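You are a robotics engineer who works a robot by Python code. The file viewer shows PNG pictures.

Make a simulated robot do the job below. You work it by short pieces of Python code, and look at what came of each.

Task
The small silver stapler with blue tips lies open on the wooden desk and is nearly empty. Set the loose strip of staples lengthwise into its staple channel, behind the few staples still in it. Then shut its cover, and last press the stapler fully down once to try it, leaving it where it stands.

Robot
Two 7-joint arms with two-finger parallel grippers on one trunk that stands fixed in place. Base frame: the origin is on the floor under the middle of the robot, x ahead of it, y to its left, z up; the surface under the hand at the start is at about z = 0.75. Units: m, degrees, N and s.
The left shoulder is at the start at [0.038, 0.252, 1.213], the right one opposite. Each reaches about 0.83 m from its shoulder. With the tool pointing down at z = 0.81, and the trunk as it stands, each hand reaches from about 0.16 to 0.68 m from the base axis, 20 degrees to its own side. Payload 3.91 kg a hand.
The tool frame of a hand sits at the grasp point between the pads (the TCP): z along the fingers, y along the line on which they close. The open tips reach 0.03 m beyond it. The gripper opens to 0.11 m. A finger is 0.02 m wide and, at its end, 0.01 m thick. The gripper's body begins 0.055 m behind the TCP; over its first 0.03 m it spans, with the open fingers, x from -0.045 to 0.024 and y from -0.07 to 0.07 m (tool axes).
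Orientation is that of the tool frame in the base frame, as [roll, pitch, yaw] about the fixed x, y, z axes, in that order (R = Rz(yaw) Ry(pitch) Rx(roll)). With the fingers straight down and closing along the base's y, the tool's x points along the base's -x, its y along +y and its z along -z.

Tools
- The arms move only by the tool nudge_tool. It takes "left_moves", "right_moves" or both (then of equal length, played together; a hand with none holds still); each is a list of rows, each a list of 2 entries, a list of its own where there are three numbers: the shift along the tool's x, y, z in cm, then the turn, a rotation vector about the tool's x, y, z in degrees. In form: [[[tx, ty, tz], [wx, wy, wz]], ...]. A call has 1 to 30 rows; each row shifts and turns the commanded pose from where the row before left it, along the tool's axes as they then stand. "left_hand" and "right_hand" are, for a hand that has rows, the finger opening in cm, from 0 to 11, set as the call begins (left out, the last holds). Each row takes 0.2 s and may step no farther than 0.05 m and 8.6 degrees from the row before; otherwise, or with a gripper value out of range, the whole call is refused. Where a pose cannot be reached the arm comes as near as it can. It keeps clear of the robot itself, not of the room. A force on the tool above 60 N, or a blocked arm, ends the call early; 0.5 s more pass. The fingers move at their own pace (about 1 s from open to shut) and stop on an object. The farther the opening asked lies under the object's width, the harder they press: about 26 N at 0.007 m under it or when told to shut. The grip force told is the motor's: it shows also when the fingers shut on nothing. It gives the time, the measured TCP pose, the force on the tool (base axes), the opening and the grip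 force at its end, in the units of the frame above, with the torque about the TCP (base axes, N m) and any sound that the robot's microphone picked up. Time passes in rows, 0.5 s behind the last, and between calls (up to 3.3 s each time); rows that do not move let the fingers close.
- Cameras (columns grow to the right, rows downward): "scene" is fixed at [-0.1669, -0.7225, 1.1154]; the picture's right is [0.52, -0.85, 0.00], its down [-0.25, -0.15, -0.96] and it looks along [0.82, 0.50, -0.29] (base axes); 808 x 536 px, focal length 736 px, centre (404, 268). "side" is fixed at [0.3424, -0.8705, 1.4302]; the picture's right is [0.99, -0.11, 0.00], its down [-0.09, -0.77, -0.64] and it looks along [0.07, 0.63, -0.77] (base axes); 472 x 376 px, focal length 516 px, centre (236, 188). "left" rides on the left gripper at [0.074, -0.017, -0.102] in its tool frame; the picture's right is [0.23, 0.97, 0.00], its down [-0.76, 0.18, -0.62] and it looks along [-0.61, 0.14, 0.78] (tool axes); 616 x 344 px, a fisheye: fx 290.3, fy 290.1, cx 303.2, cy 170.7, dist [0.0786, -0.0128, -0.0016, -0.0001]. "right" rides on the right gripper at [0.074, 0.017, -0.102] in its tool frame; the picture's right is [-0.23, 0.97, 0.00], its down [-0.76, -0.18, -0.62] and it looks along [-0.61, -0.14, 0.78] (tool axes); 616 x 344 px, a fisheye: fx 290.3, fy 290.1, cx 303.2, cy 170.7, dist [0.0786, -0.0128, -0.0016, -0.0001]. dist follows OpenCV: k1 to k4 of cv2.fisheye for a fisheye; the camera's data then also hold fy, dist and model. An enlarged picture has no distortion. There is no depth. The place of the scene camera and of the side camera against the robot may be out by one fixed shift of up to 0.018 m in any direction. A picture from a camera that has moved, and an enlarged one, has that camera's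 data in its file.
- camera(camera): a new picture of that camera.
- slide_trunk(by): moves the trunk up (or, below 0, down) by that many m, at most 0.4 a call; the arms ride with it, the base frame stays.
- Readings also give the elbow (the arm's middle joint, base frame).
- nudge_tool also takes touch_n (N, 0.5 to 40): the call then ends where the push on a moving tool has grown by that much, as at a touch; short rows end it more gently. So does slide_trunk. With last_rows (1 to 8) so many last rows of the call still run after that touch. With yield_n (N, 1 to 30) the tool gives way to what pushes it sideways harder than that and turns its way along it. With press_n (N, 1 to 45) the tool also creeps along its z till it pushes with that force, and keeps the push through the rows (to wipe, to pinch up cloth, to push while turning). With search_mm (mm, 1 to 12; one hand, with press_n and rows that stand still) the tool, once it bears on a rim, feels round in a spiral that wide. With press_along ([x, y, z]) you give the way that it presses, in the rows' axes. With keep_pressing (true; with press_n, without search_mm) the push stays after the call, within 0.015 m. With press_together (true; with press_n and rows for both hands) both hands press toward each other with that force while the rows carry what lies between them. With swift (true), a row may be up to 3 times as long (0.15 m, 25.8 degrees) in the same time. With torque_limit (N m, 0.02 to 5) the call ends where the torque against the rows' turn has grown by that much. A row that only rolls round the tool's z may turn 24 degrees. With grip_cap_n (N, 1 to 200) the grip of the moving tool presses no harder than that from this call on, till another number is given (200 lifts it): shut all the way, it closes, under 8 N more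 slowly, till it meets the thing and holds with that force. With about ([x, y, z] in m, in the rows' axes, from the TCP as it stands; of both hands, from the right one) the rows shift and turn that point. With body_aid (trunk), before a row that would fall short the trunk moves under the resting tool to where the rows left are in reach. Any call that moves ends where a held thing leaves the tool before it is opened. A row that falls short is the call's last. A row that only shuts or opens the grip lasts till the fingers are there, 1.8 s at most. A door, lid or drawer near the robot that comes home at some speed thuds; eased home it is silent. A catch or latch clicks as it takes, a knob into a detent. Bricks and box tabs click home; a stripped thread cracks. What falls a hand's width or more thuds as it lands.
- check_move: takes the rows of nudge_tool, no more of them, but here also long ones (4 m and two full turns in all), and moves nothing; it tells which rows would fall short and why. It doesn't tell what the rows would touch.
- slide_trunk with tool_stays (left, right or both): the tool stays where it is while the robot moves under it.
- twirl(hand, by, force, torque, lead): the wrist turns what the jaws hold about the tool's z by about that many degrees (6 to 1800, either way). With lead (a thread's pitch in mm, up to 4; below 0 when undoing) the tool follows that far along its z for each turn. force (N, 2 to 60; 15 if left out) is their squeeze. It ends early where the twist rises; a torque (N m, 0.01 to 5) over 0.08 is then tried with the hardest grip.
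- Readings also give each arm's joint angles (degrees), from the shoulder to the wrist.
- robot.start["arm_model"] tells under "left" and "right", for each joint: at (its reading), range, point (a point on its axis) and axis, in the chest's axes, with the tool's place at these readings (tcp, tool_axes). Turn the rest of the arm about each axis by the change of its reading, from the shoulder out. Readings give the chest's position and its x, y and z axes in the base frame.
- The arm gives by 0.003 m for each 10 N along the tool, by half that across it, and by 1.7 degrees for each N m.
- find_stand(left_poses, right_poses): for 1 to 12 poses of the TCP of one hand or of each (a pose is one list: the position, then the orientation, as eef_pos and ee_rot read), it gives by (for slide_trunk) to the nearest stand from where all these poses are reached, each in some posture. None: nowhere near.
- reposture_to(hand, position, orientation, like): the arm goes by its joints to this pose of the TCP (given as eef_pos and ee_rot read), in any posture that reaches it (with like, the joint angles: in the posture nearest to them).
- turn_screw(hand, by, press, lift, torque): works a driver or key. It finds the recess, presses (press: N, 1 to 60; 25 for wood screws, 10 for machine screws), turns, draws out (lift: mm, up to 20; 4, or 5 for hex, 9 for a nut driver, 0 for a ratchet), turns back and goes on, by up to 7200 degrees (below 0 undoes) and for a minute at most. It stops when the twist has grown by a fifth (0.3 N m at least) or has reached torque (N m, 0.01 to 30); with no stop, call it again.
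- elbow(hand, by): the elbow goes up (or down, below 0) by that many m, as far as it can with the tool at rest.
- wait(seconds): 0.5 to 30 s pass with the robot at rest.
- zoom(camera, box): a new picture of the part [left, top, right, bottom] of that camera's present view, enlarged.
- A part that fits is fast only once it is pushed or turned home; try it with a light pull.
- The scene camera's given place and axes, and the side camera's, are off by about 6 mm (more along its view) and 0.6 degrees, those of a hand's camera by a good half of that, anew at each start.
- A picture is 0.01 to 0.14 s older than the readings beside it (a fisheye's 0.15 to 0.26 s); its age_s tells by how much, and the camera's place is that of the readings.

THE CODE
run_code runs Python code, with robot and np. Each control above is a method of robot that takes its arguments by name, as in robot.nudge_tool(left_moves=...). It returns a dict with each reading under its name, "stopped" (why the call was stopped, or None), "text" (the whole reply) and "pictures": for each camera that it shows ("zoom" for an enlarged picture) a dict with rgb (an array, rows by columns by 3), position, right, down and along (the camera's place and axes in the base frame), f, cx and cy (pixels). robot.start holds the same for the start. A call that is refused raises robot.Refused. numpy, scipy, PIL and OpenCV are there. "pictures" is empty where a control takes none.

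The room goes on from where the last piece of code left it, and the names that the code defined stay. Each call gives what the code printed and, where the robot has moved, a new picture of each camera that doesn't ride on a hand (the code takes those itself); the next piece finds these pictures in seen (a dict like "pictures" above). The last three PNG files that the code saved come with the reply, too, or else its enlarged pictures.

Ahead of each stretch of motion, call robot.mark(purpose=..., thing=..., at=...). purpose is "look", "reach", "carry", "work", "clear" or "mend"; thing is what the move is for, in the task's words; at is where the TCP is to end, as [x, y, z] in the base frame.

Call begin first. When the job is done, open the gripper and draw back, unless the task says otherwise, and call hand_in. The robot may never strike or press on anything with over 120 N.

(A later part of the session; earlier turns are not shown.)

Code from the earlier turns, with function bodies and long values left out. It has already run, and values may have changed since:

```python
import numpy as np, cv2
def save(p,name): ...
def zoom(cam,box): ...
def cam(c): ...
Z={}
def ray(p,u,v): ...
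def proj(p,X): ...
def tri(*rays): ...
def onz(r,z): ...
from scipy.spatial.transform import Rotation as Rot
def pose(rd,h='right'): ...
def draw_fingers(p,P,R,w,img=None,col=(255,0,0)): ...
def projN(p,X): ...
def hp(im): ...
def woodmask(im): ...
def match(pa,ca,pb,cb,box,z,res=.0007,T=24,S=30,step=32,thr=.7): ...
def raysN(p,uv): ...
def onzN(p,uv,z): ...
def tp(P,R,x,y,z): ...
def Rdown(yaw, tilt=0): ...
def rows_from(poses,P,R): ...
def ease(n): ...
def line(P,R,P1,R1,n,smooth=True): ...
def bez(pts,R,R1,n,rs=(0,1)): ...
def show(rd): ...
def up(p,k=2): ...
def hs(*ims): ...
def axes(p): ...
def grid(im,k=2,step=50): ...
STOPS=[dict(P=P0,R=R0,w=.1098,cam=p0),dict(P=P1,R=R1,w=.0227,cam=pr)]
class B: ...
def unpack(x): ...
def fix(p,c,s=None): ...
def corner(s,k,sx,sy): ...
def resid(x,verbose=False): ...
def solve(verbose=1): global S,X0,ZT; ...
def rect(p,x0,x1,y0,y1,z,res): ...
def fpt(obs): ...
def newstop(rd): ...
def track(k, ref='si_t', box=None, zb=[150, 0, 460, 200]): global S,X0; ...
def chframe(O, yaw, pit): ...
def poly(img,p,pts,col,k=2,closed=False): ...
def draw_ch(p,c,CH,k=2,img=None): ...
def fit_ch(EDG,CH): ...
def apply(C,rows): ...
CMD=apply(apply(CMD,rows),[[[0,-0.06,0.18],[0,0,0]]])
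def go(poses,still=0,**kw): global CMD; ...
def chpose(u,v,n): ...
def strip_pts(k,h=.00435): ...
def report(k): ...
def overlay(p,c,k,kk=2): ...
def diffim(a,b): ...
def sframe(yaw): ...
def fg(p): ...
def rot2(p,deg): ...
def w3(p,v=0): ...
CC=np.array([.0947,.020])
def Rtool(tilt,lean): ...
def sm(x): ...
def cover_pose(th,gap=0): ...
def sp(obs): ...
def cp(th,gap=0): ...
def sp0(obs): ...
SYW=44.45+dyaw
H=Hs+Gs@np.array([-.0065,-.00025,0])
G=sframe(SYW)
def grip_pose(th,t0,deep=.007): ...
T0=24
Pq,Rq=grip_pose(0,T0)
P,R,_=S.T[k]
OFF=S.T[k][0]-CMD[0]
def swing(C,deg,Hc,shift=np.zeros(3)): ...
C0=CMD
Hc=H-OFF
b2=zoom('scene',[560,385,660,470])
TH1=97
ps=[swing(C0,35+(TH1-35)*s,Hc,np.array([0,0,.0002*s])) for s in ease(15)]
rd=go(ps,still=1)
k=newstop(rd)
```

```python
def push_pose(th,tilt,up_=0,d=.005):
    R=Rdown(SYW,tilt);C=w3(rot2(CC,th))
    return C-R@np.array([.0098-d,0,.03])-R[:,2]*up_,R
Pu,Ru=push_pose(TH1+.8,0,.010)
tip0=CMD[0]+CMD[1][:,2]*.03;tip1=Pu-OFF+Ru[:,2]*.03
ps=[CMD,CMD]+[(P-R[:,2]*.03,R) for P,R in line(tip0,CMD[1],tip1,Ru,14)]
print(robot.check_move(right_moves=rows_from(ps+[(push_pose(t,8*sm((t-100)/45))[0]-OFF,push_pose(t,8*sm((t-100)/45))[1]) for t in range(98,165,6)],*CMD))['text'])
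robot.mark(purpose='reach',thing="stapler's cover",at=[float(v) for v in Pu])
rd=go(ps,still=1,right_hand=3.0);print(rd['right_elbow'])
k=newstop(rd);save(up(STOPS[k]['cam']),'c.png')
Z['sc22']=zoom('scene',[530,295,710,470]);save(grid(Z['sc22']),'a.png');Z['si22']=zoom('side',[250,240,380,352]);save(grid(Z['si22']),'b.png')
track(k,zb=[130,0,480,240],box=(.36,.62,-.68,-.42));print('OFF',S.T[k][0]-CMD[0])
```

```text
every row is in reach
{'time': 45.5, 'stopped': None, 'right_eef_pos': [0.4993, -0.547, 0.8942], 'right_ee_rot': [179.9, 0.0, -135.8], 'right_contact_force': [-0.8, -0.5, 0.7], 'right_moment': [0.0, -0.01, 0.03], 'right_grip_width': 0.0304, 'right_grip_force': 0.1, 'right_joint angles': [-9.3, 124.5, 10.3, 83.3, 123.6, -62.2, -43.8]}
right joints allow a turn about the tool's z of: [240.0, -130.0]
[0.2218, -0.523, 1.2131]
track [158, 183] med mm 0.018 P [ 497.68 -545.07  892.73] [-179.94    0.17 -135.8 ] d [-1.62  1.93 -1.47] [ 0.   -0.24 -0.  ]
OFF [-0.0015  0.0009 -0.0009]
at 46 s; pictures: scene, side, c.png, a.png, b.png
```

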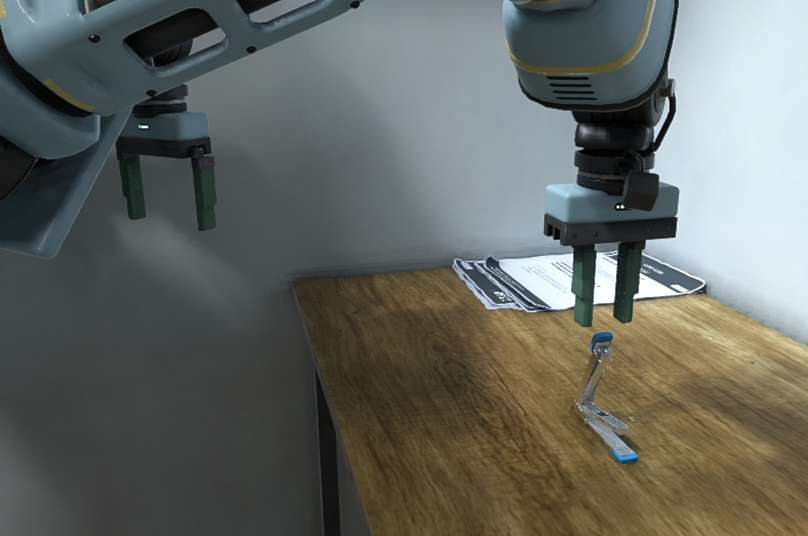

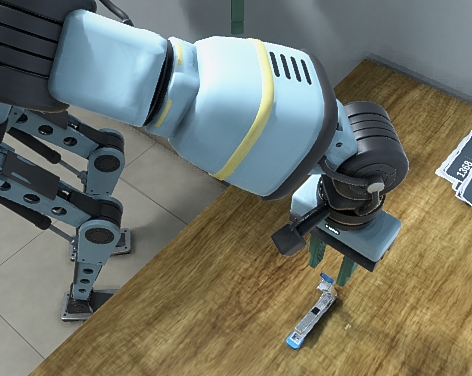

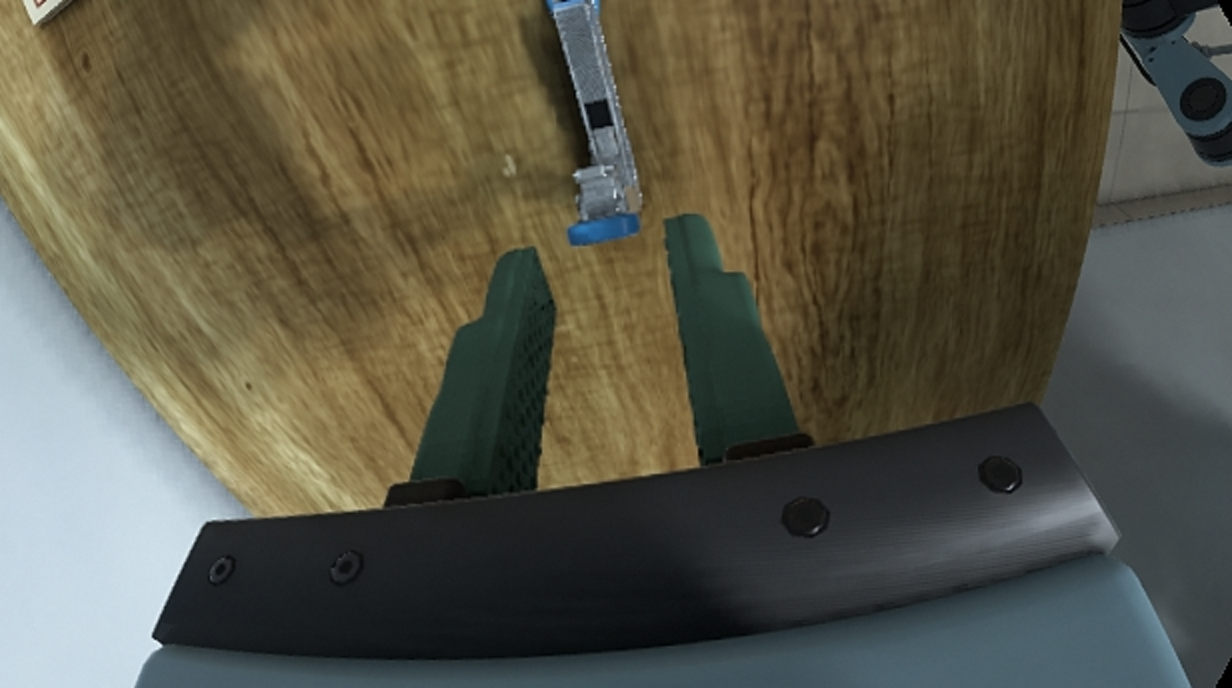

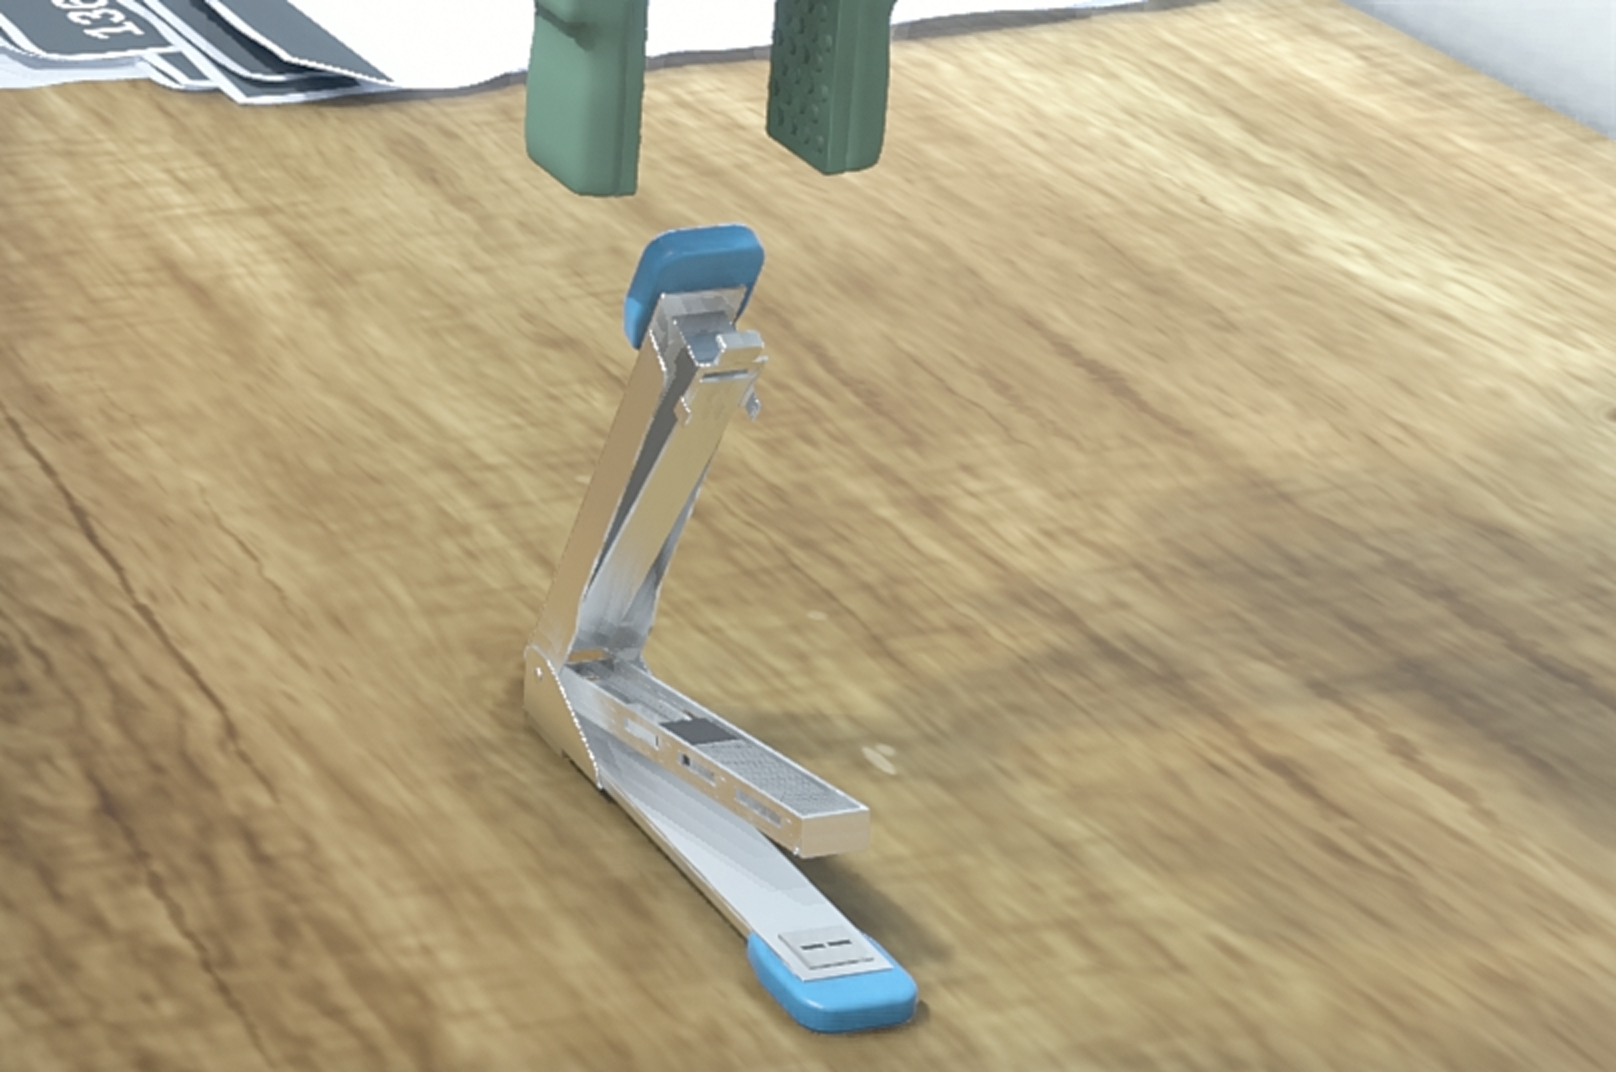

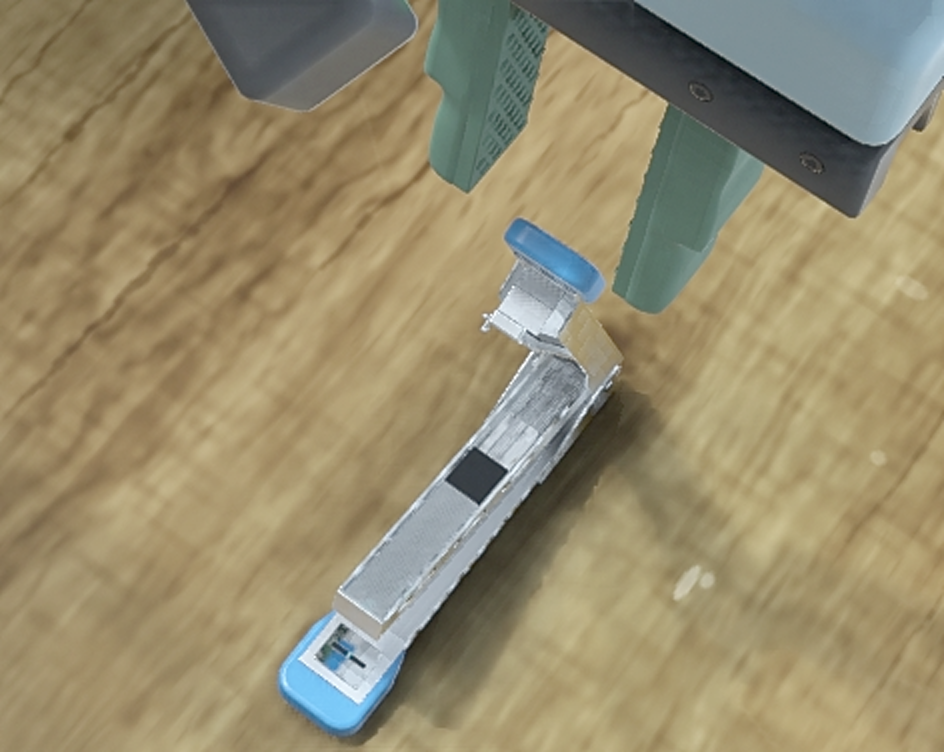

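```python
Z['sc22_tip']=zoom('scene',[575,325,635,365]);Z['sc22_base']=zoom('scene',[594,430,654,470]);Z['si22_base']=zoom('side',[276,319,320,354]);Z['r22']=zoom('right',[265,70,335,140]);Z['r22c']=zoom('right',[255,0,335,80])
save(hs(Z['sc22_tip'],Z['r22']),'a.png');save(hs(Z['sc22_base'],Z['si22_base']),'b.png');save(grid(Z['r22c']),'c.png')
q=fix(Z['sc22_tip'],'scene')
for v in (-.006,.006): print(projN(q,w3(rot2(CC,TH1+.8),v)),projN(fix(Z['r22'],k),w3(rot2(CC,TH1+.8),v))+[808,0])
```

```text
[476.8048 112.2465] [1032.6057  398.3998]
[321.5271 128.5374] [1214.3627  359.7211]
at 46 s; pictures: a.png, b.png, c.png
```

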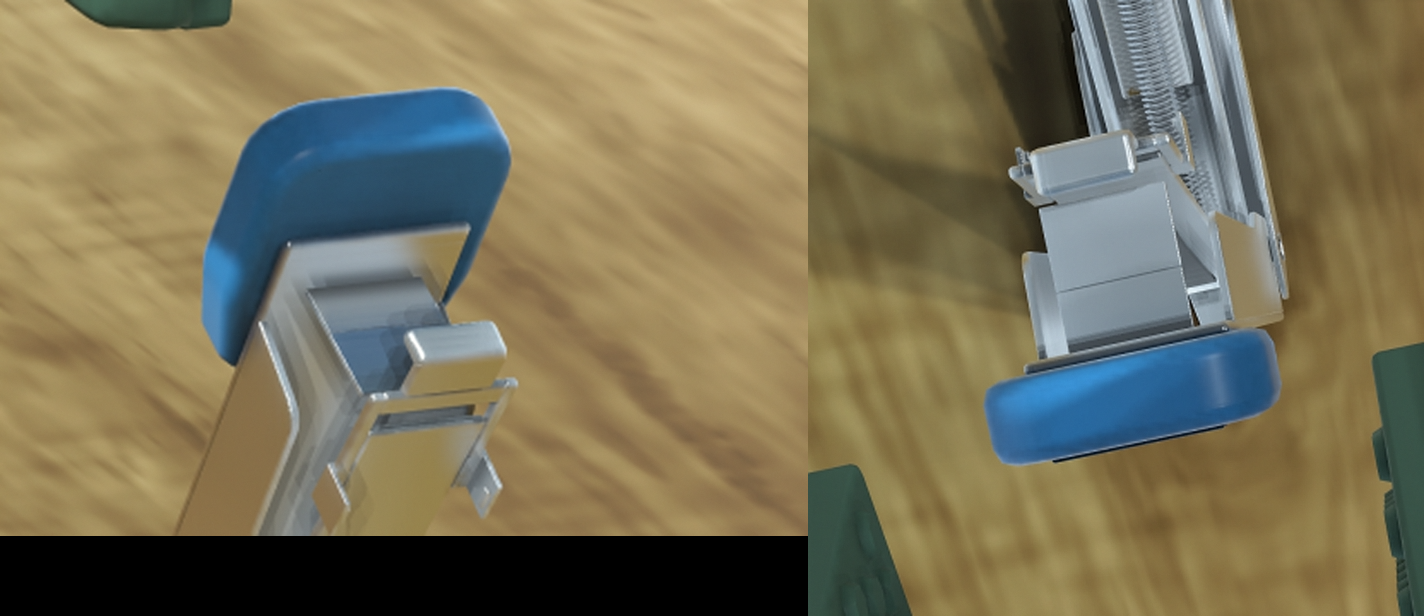

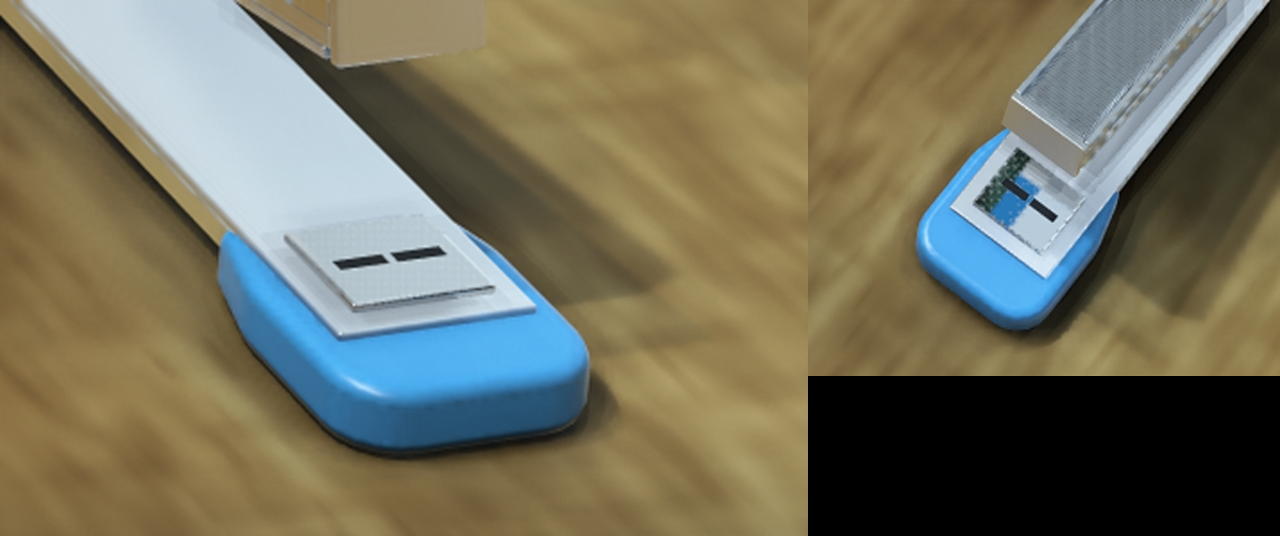

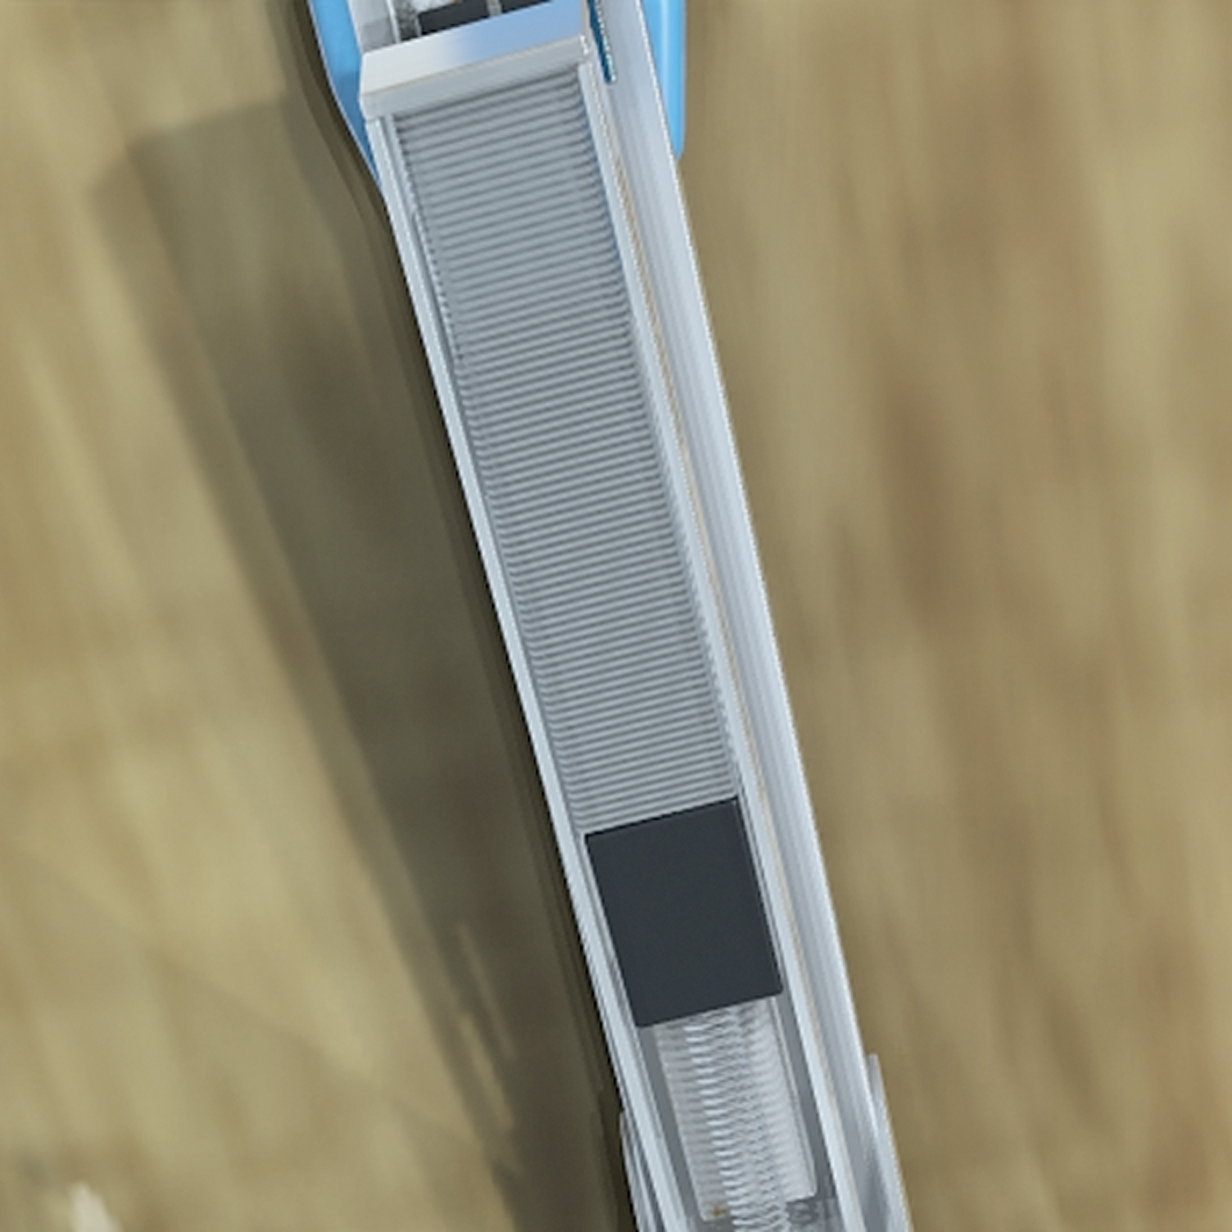

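```python
sl=sp([(Z['sc22_base'],'scene',(390,258)),(Z['si22_base'],'side',(1030-808,200))]);print('slot',sl)
p1=sp([(Z['sc22_tip'],'scene',(289,242)),(Z['r22'],k,(1227-808,326))]);p2=sp([(Z['sc22_tip'],'scene',(469,226)),(Z['r22'],k,(1026-808,367))]);print(p1,p2)
dh=sl[0][0]+81.9;pc=(p1[0]+p2[0])/2-[dh,0,0]
print('dh',dh,'r',np.hypot(pc[0],pc[2]),'was',np.hypot(84.4,22.1),'theta',np.degrees(np.arctan2(pc[2],pc[0])-np.arctan2(22.1,84.4)),'v',pc[1])
q=fix(Z['sc22_tip'],'scene')
o,d=ray(q,380,93)
print('silhouette top at v=0:',1000*G.T@(o+d*((H-o)@G[:,1])/(d@G[:,1])-H))
print('pin',1000*G.T@(onz(ray(fix(Z['sc22'],'scene'),539/2,672/2),H[2])-H))
```

```text
slot (array([-80.8,  -0.5,  -5. ]), [0.04, 0.04])
(array([-30.2,   6.6,  81.5]), [0.01, 0.01]) (array([-30.2,  -7.5,  81.2]), [0.05, 0.05])
dh 1.1000000000000085 r 87.16371091228275 was 87.24545833451734 theta 96.37122217626593 v -0.4500000000000002
silhouette top at v=0: [-29.6631   0.      92.0226]
pin [2.1059 7.2921 0.    ]
at 46 s; pictures: none, as the robot has not moved
```

```python
H=H+G@np.array([.0011,-.00045,0]);OFF=S.T[k][0]-CMD[0]
def pp(th,up_=0):
    P,R=push_pose(th,9*sm((th-96)/45),up_,d=.007);return P-OFF,R
TH=96.4
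ps=[pp(TH,u) for u in (.0085,.007,.005,.003,.001)]+[pp(t,u) for t,u in ((97,-.0004),(98.5,-.0007),(101,-.0007),(104.5,-.0007),(109,-.0007),(114,-.0006),(119,-.0005),(124,-.0004),(128,-.0003),(131,-.0002),(132.5,-.0002))]
robot.mark(purpose='work',thing="stapler's cover",at=[float(v) for v in pp(147)[0]+OFF])
rd=go(ps,right_hand=0,grip_cap_n=200)
k=newstop(rd);track(k,zb=[130,0,480,240],box=(.34,.60,-.70,-.44));print('OFF',S.T[k][0]-CMD[0])
Z['sc23']=zoom('scene',[555,340,695,470]);save(grid(Z['sc23']),'a.png');save(diffim(Z['sc22_base'],zoom('scene',[594,430,654,470])),'b.png');save(grid(zoom('right',[230,40,380,190]),1),'c.png')
```

```text
{'time': 49.6, 'stopped': None, 'right_eef_pos': [0.4679, -0.5778, 0.8484], 'right_ee_rot': [179.7, -8.3, -135.8], 'right_contact_force': [-0.6, -1.8, 0.0], 'right_moment': [0.02, 0.03, -0.03], 'right_grip_width': 0.0, 'right_grip_force': 18.7, 'right_joint angles': [-13.6, 124.1, 6.7, 83.2, 118.5, -61.1, -42.9]}
right joints allow a turn about the tool's z of: [230.0, -130.0]
track [152, 235] med mm 0.02 P [ 465.72 -577.31  848.59] [ 179.68   -8.22 -135.78] d [-2.18  0.49  0.19] [ 0.07 -0.04  0.02]
OFF [-0.0019  0.0001  0.    ]
at 50 s; pictures: scene, side, a.png, b.png, c.png
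```

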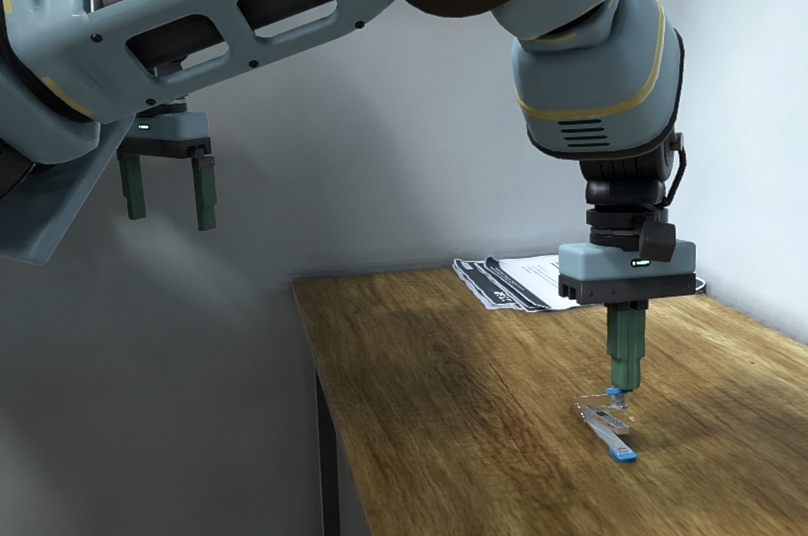

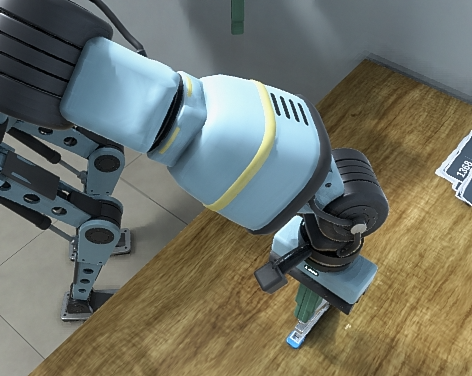

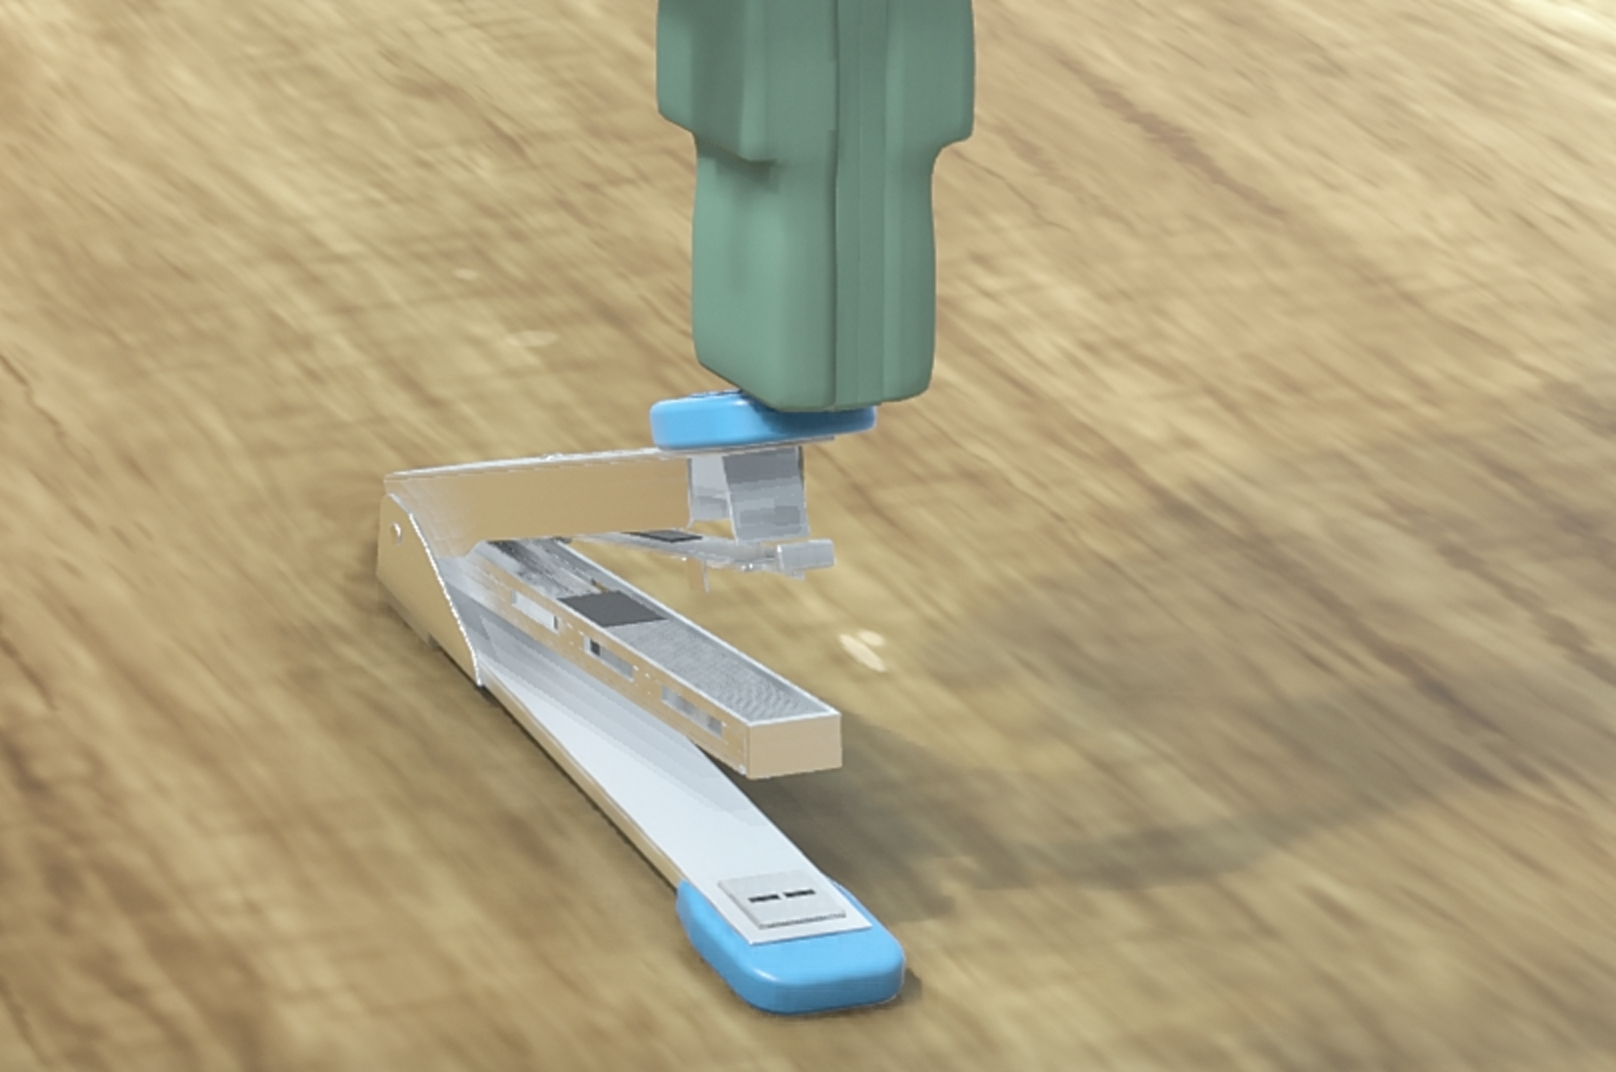

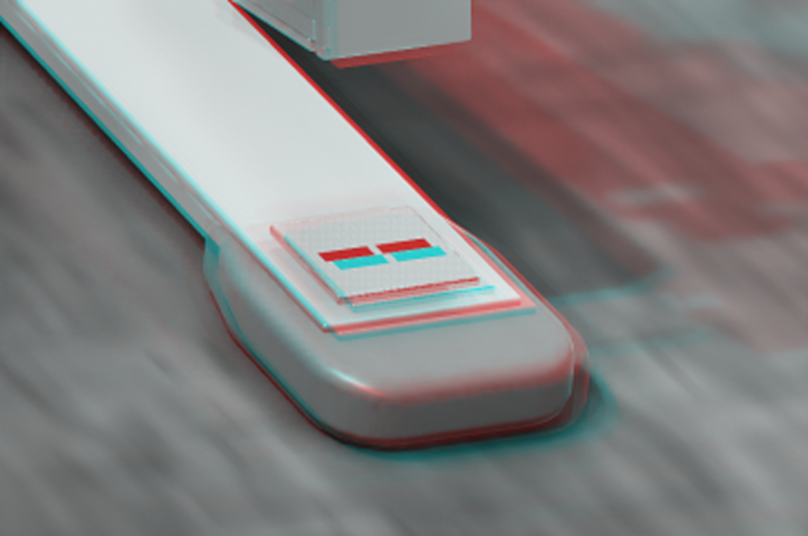

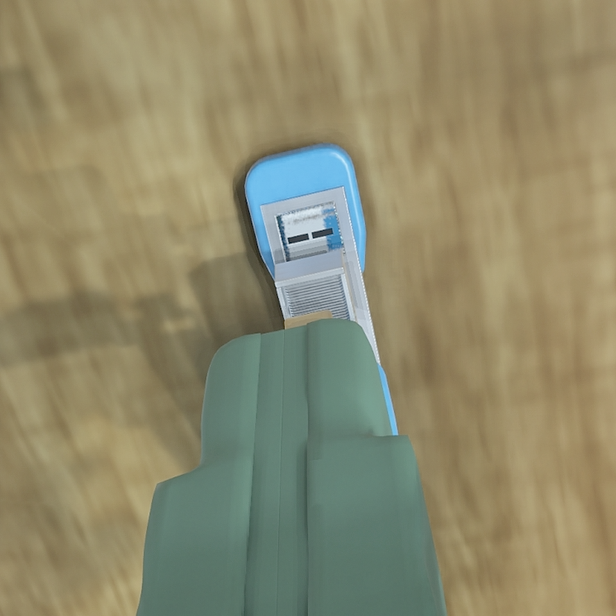

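```python
Z['sc23_base']=zoom('scene',[594,430,654,470]);Z['r23']=zoom('right',[230,40,380,190]);Z['sc23_tip']=zoom('scene',[592,378,652,418])
sl=sp([(Z['sc23_base'],'scene',(375,250)),(Z['r23'],k,(311,236))]);print('slot',sl)
print('pin',1000*G.T@(onz(ray(fix(Z['sc23'],'scene'),396/2,531/2),H[2])-H))
print('tab +v top',sp([(Z['sc23'],'scene',(779/2,546/2)),(Z['r23'],k,(331,312))]))
P,R,_=S.T[k]
for x in (.0098,-.0098): print('edge',1000*G.T@(P+R@np.array([x,0,.03])-H))
img=grid(Z['sc23_tip']);q=fix(Z['sc23_tip'],'scene')
Hn=H+G@np.array([(sl[0][0]+81.9)/1000,sl[0][1]/1000,0])
for th,col in ((131,(255,0,0)),(134,(255,255,0))):
    for c in ((.0947,.020),(.0933,.0245)):
        cc=rot2(np.array(c),th);poly(img,q,[Hn+G@np.array([cc[0],v,cc[1]]) for v in (-.006,.006)],col)
    cc=rot2(np.array([.0844,.0221]),th);poly(img,q,[Hn+G@np.array([cc[0],v,cc[1]]) for v in (-.007,.007)],col)
    cc=rot2(np.array([.0821,.0357]),th);poly(img,q,[Hn+G@np.array([cc[0],v,cc[1]]) for v in (-.003,.003)],col)
poly(img,q,[P+R@np.array([x,y,.03]) for x,y in ((.0098,.008),(.0098,-.008),(-.0098,-.008),(-.0098,.008))],(255,0,255),closed=True)
save(img,'a.png')
```

```text
slot (array([-81. ,   0.6,  -4.8]), [0.06, 0.06])
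pin [1.8683 8.5009 0.    ]
tab +v top (array([-81.1,   4.6,  39.5]), [0.1, 0.1])
edge [-86.5404  -0.1754  58.0504]
edge [-67.1419  -0.1683  55.247 ]
at 50 s; pictures: a.png
```

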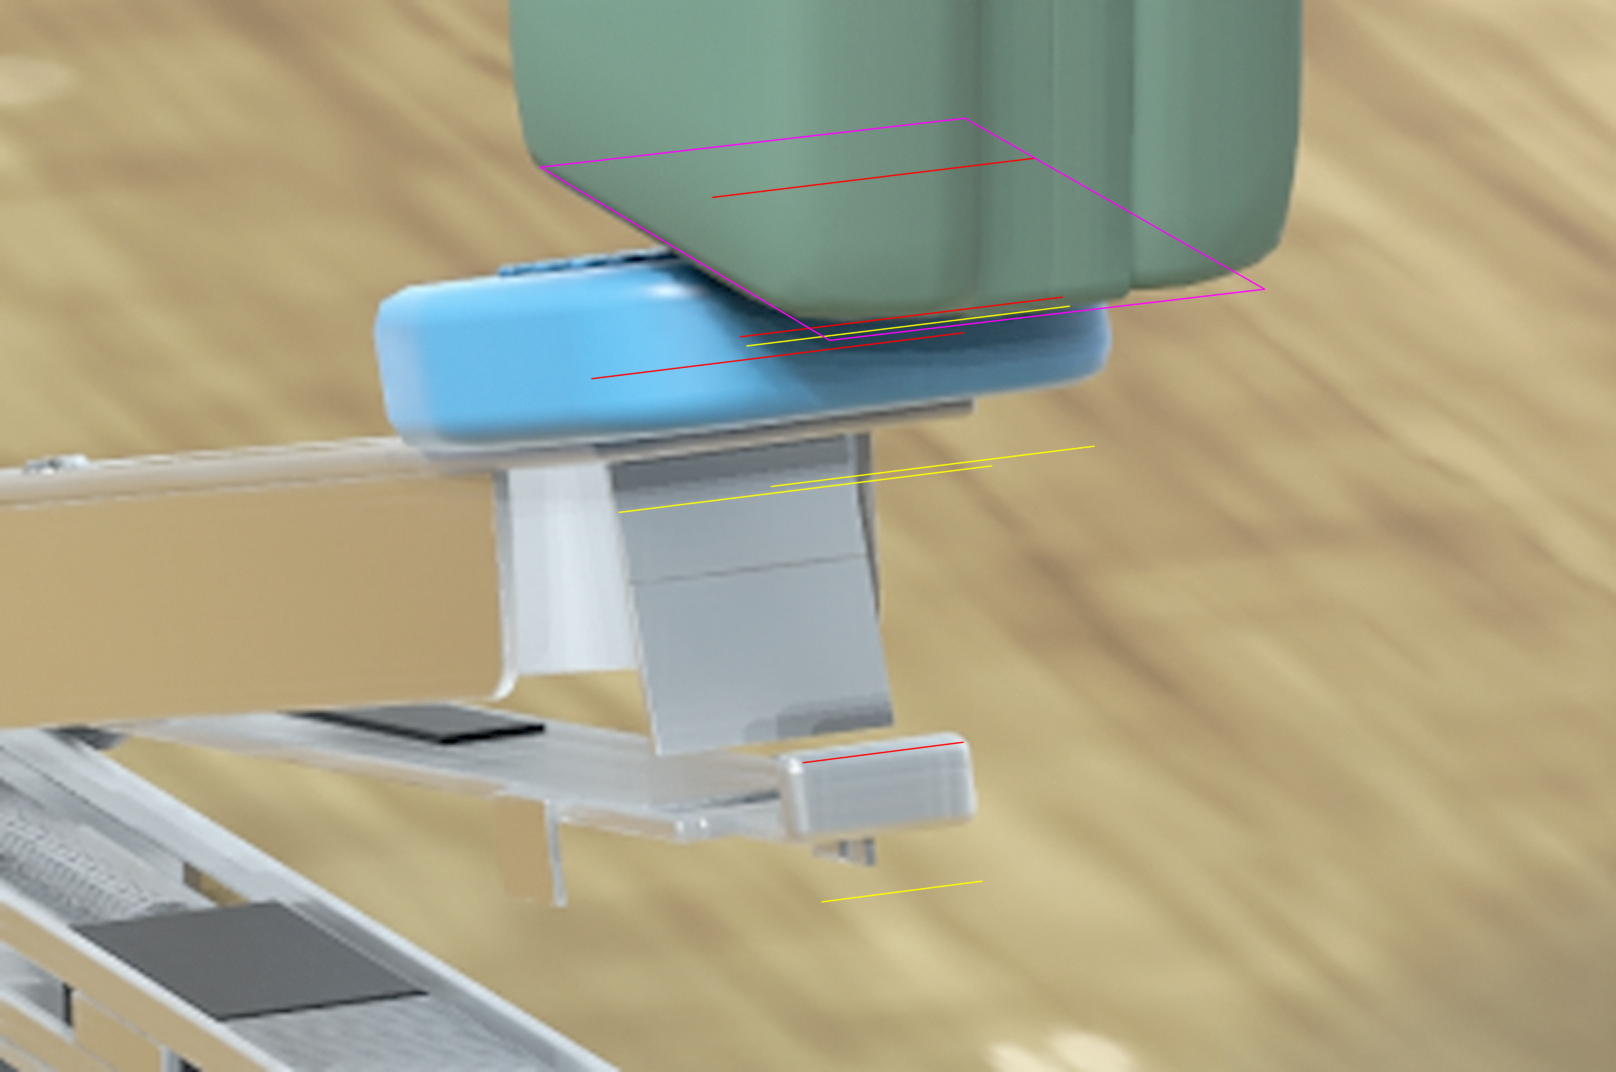

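```python
H=Hn;OFF=S.T[k][0]-CMD[0];DD=.0086
def pp(th,up_=0):
    tilt=9*sm((th-96)/45);R=Rdown(SYW,tilt)
    if th<=162-tilt: P=w3(rot2(CC,th))-R@np.array([.0098-DD,0,.03])
    else: P=w3(rot2(CC-(.0196-DD)*rot2(np.array([1.,0]),18),th))-R@np.array([-.0098,0,.03])
    return P-R[:,2]*up_-OFF,R
print(1000*G.T@(pp(132.5)[0]-CMD[0]))
ps=[pp(t) for t in (133.5,135.5,138,140.5,143,145,146.5,148,149)]
robot.mark(purpose='work',thing="stapler's cover",at=[float(v) for v in ps[-1][0]+OFF])
rd=go(ps,still=2,touch_n=7)
k=newstop(rd);track(k,zb=[130,0,480,240],box=(.34,.60,-.70,-.44));print('OFF',S.T[k][0]-CMD[0])
Z['sc24']=zoom('scene',[560,385,675,470]);save(grid(Z['sc24']),'a.png')
```

```text
[ 0.1712  0.9358 -0.5053]
{'time': 51.9, 'stopped': None, 'right_eef_pos': [0.459, -0.5851, 0.8243], 'right_ee_rot': [-179.9, -8.8, -135.8], 'right_contact_force': [-1.0, -0.2, 0.1], 'right_moment': [0.05, 0.06, -0.01], 'right_grip_width': 0.0, 'right_grip_force': 18.5, 'right_joint angles': [-16.1, 122.9, 6.3, 83.7, 116.6, -58.2, -42.2]}
right joints allow a turn about the tool's z of: [240.0, -130.0]
heard: click
track [127, 215] med mm 0.021 P [ 456.54 -584.11  823.84] [-179.93   -8.84 -135.83] d [-2.46  0.99 -0.46] [-0.    0.05 -0.04]
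OFF [-0.0017  0.0011  0.0006]
at 52 s; pictures: scene, side, a.png
```

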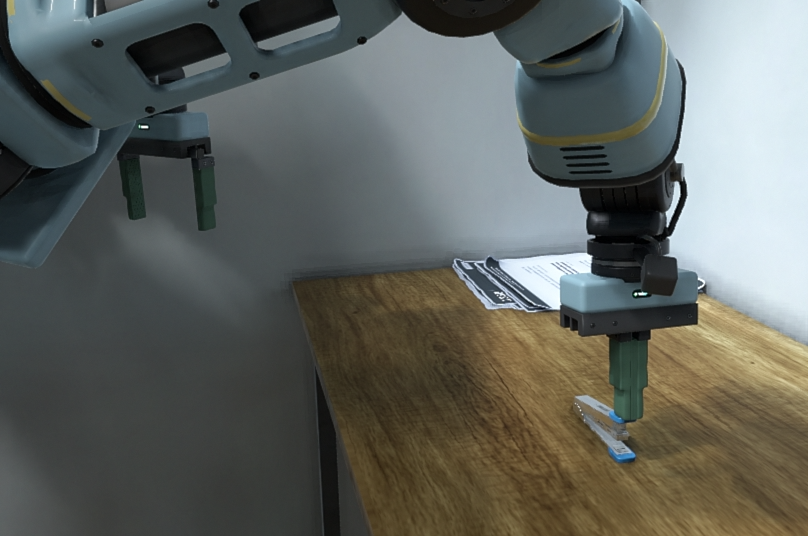

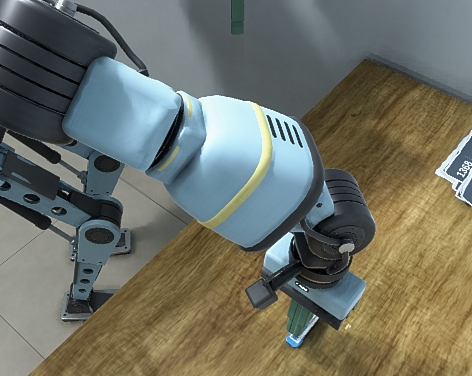

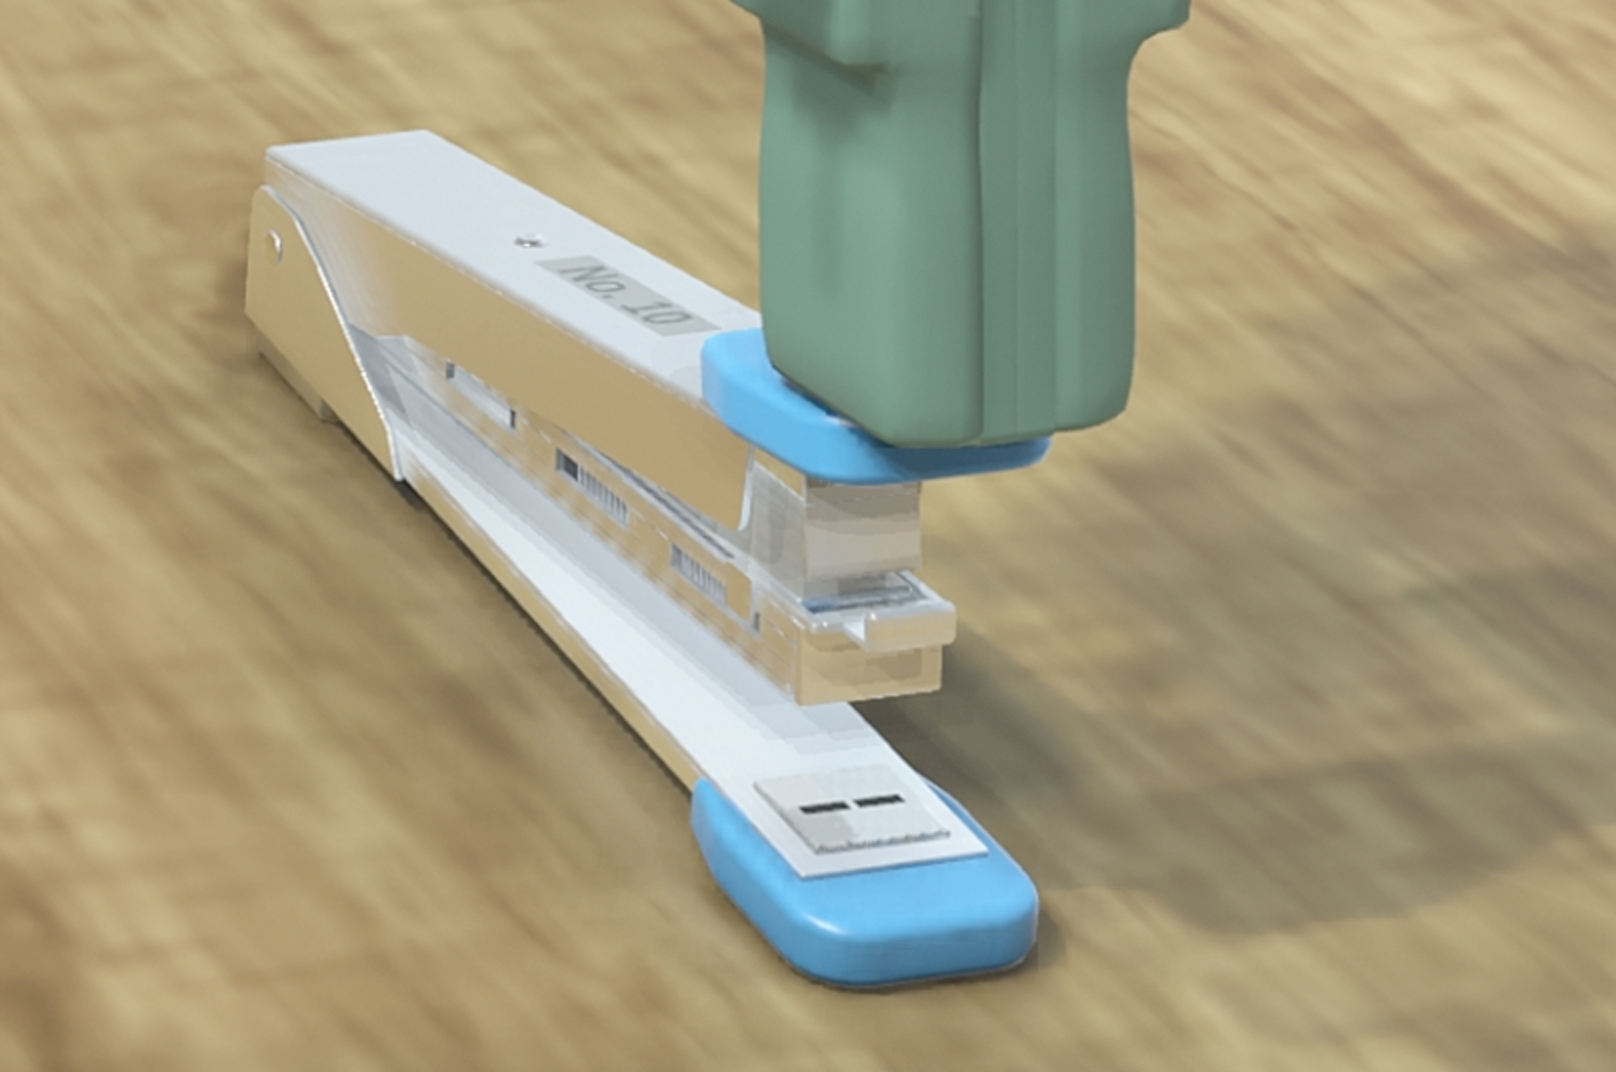

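```python
dn=Rdown(SYW,4.5)[:,2]
ps=[pp(t) for t in (150,151.5,153,154.5,156,157.3,158.6,159.8,161)]
ps+=[(ps[-1][0]+dn*.0015*i,ps[-1][1]) for i in range(1,4)]
robot.mark(purpose='work',thing='stapler',at=[float(v) for v in pp(162)[0]+OFF])
rd=go(ps,touch_n=18)
k=newstop(rd);track(k,zb=[130,0,480,240],box=(.34,.60,-.70,-.44));print('OFF',S.T[k][0]-CMD[0])
P,R,_=S.T[k]
for x in (.0098,-.0098): print('edge',1000*G.T@(P+R@np.array([x,0,.03])-H))
Z['sc25']=zoom('scene',[560,385,675,470]);save(grid(Z['sc25']),'a.png')
```

```text
{'time': 54.6, 'stopped': None, 'right_eef_pos': [0.455, -0.589, 0.8073], 'right_ee_rot': [-179.7, -8.8, -135.8], 'right_contact_force': [-1.1, -0.3, 14.1], 'right_moment': [0.02, -0.02, 0.0], 'right_grip_width': 0.0, 'right_grip_force': 18.0, 'right_joint angles': [-19.1, 122.3, 7.3, 82.8, 116.0, -56.2, -42.3]}
right joints allow a turn about the tool's z of: [240.0, -130.0]
heard: click
track [102, 185] med mm 0.02 P [ 453.81 -587.16  807.8 ] [-179.79   -8.74 -135.83] d [-1.19  1.84  0.5 ] [ 0.11  0.02 -0.04]
OFF [-0.001   0.0014  0.0072]
edge [-103.1005    0.208    17.3859]
edge [-83.728    0.1987  14.4085]
at 55 s; pictures: scene, side, a.png
```

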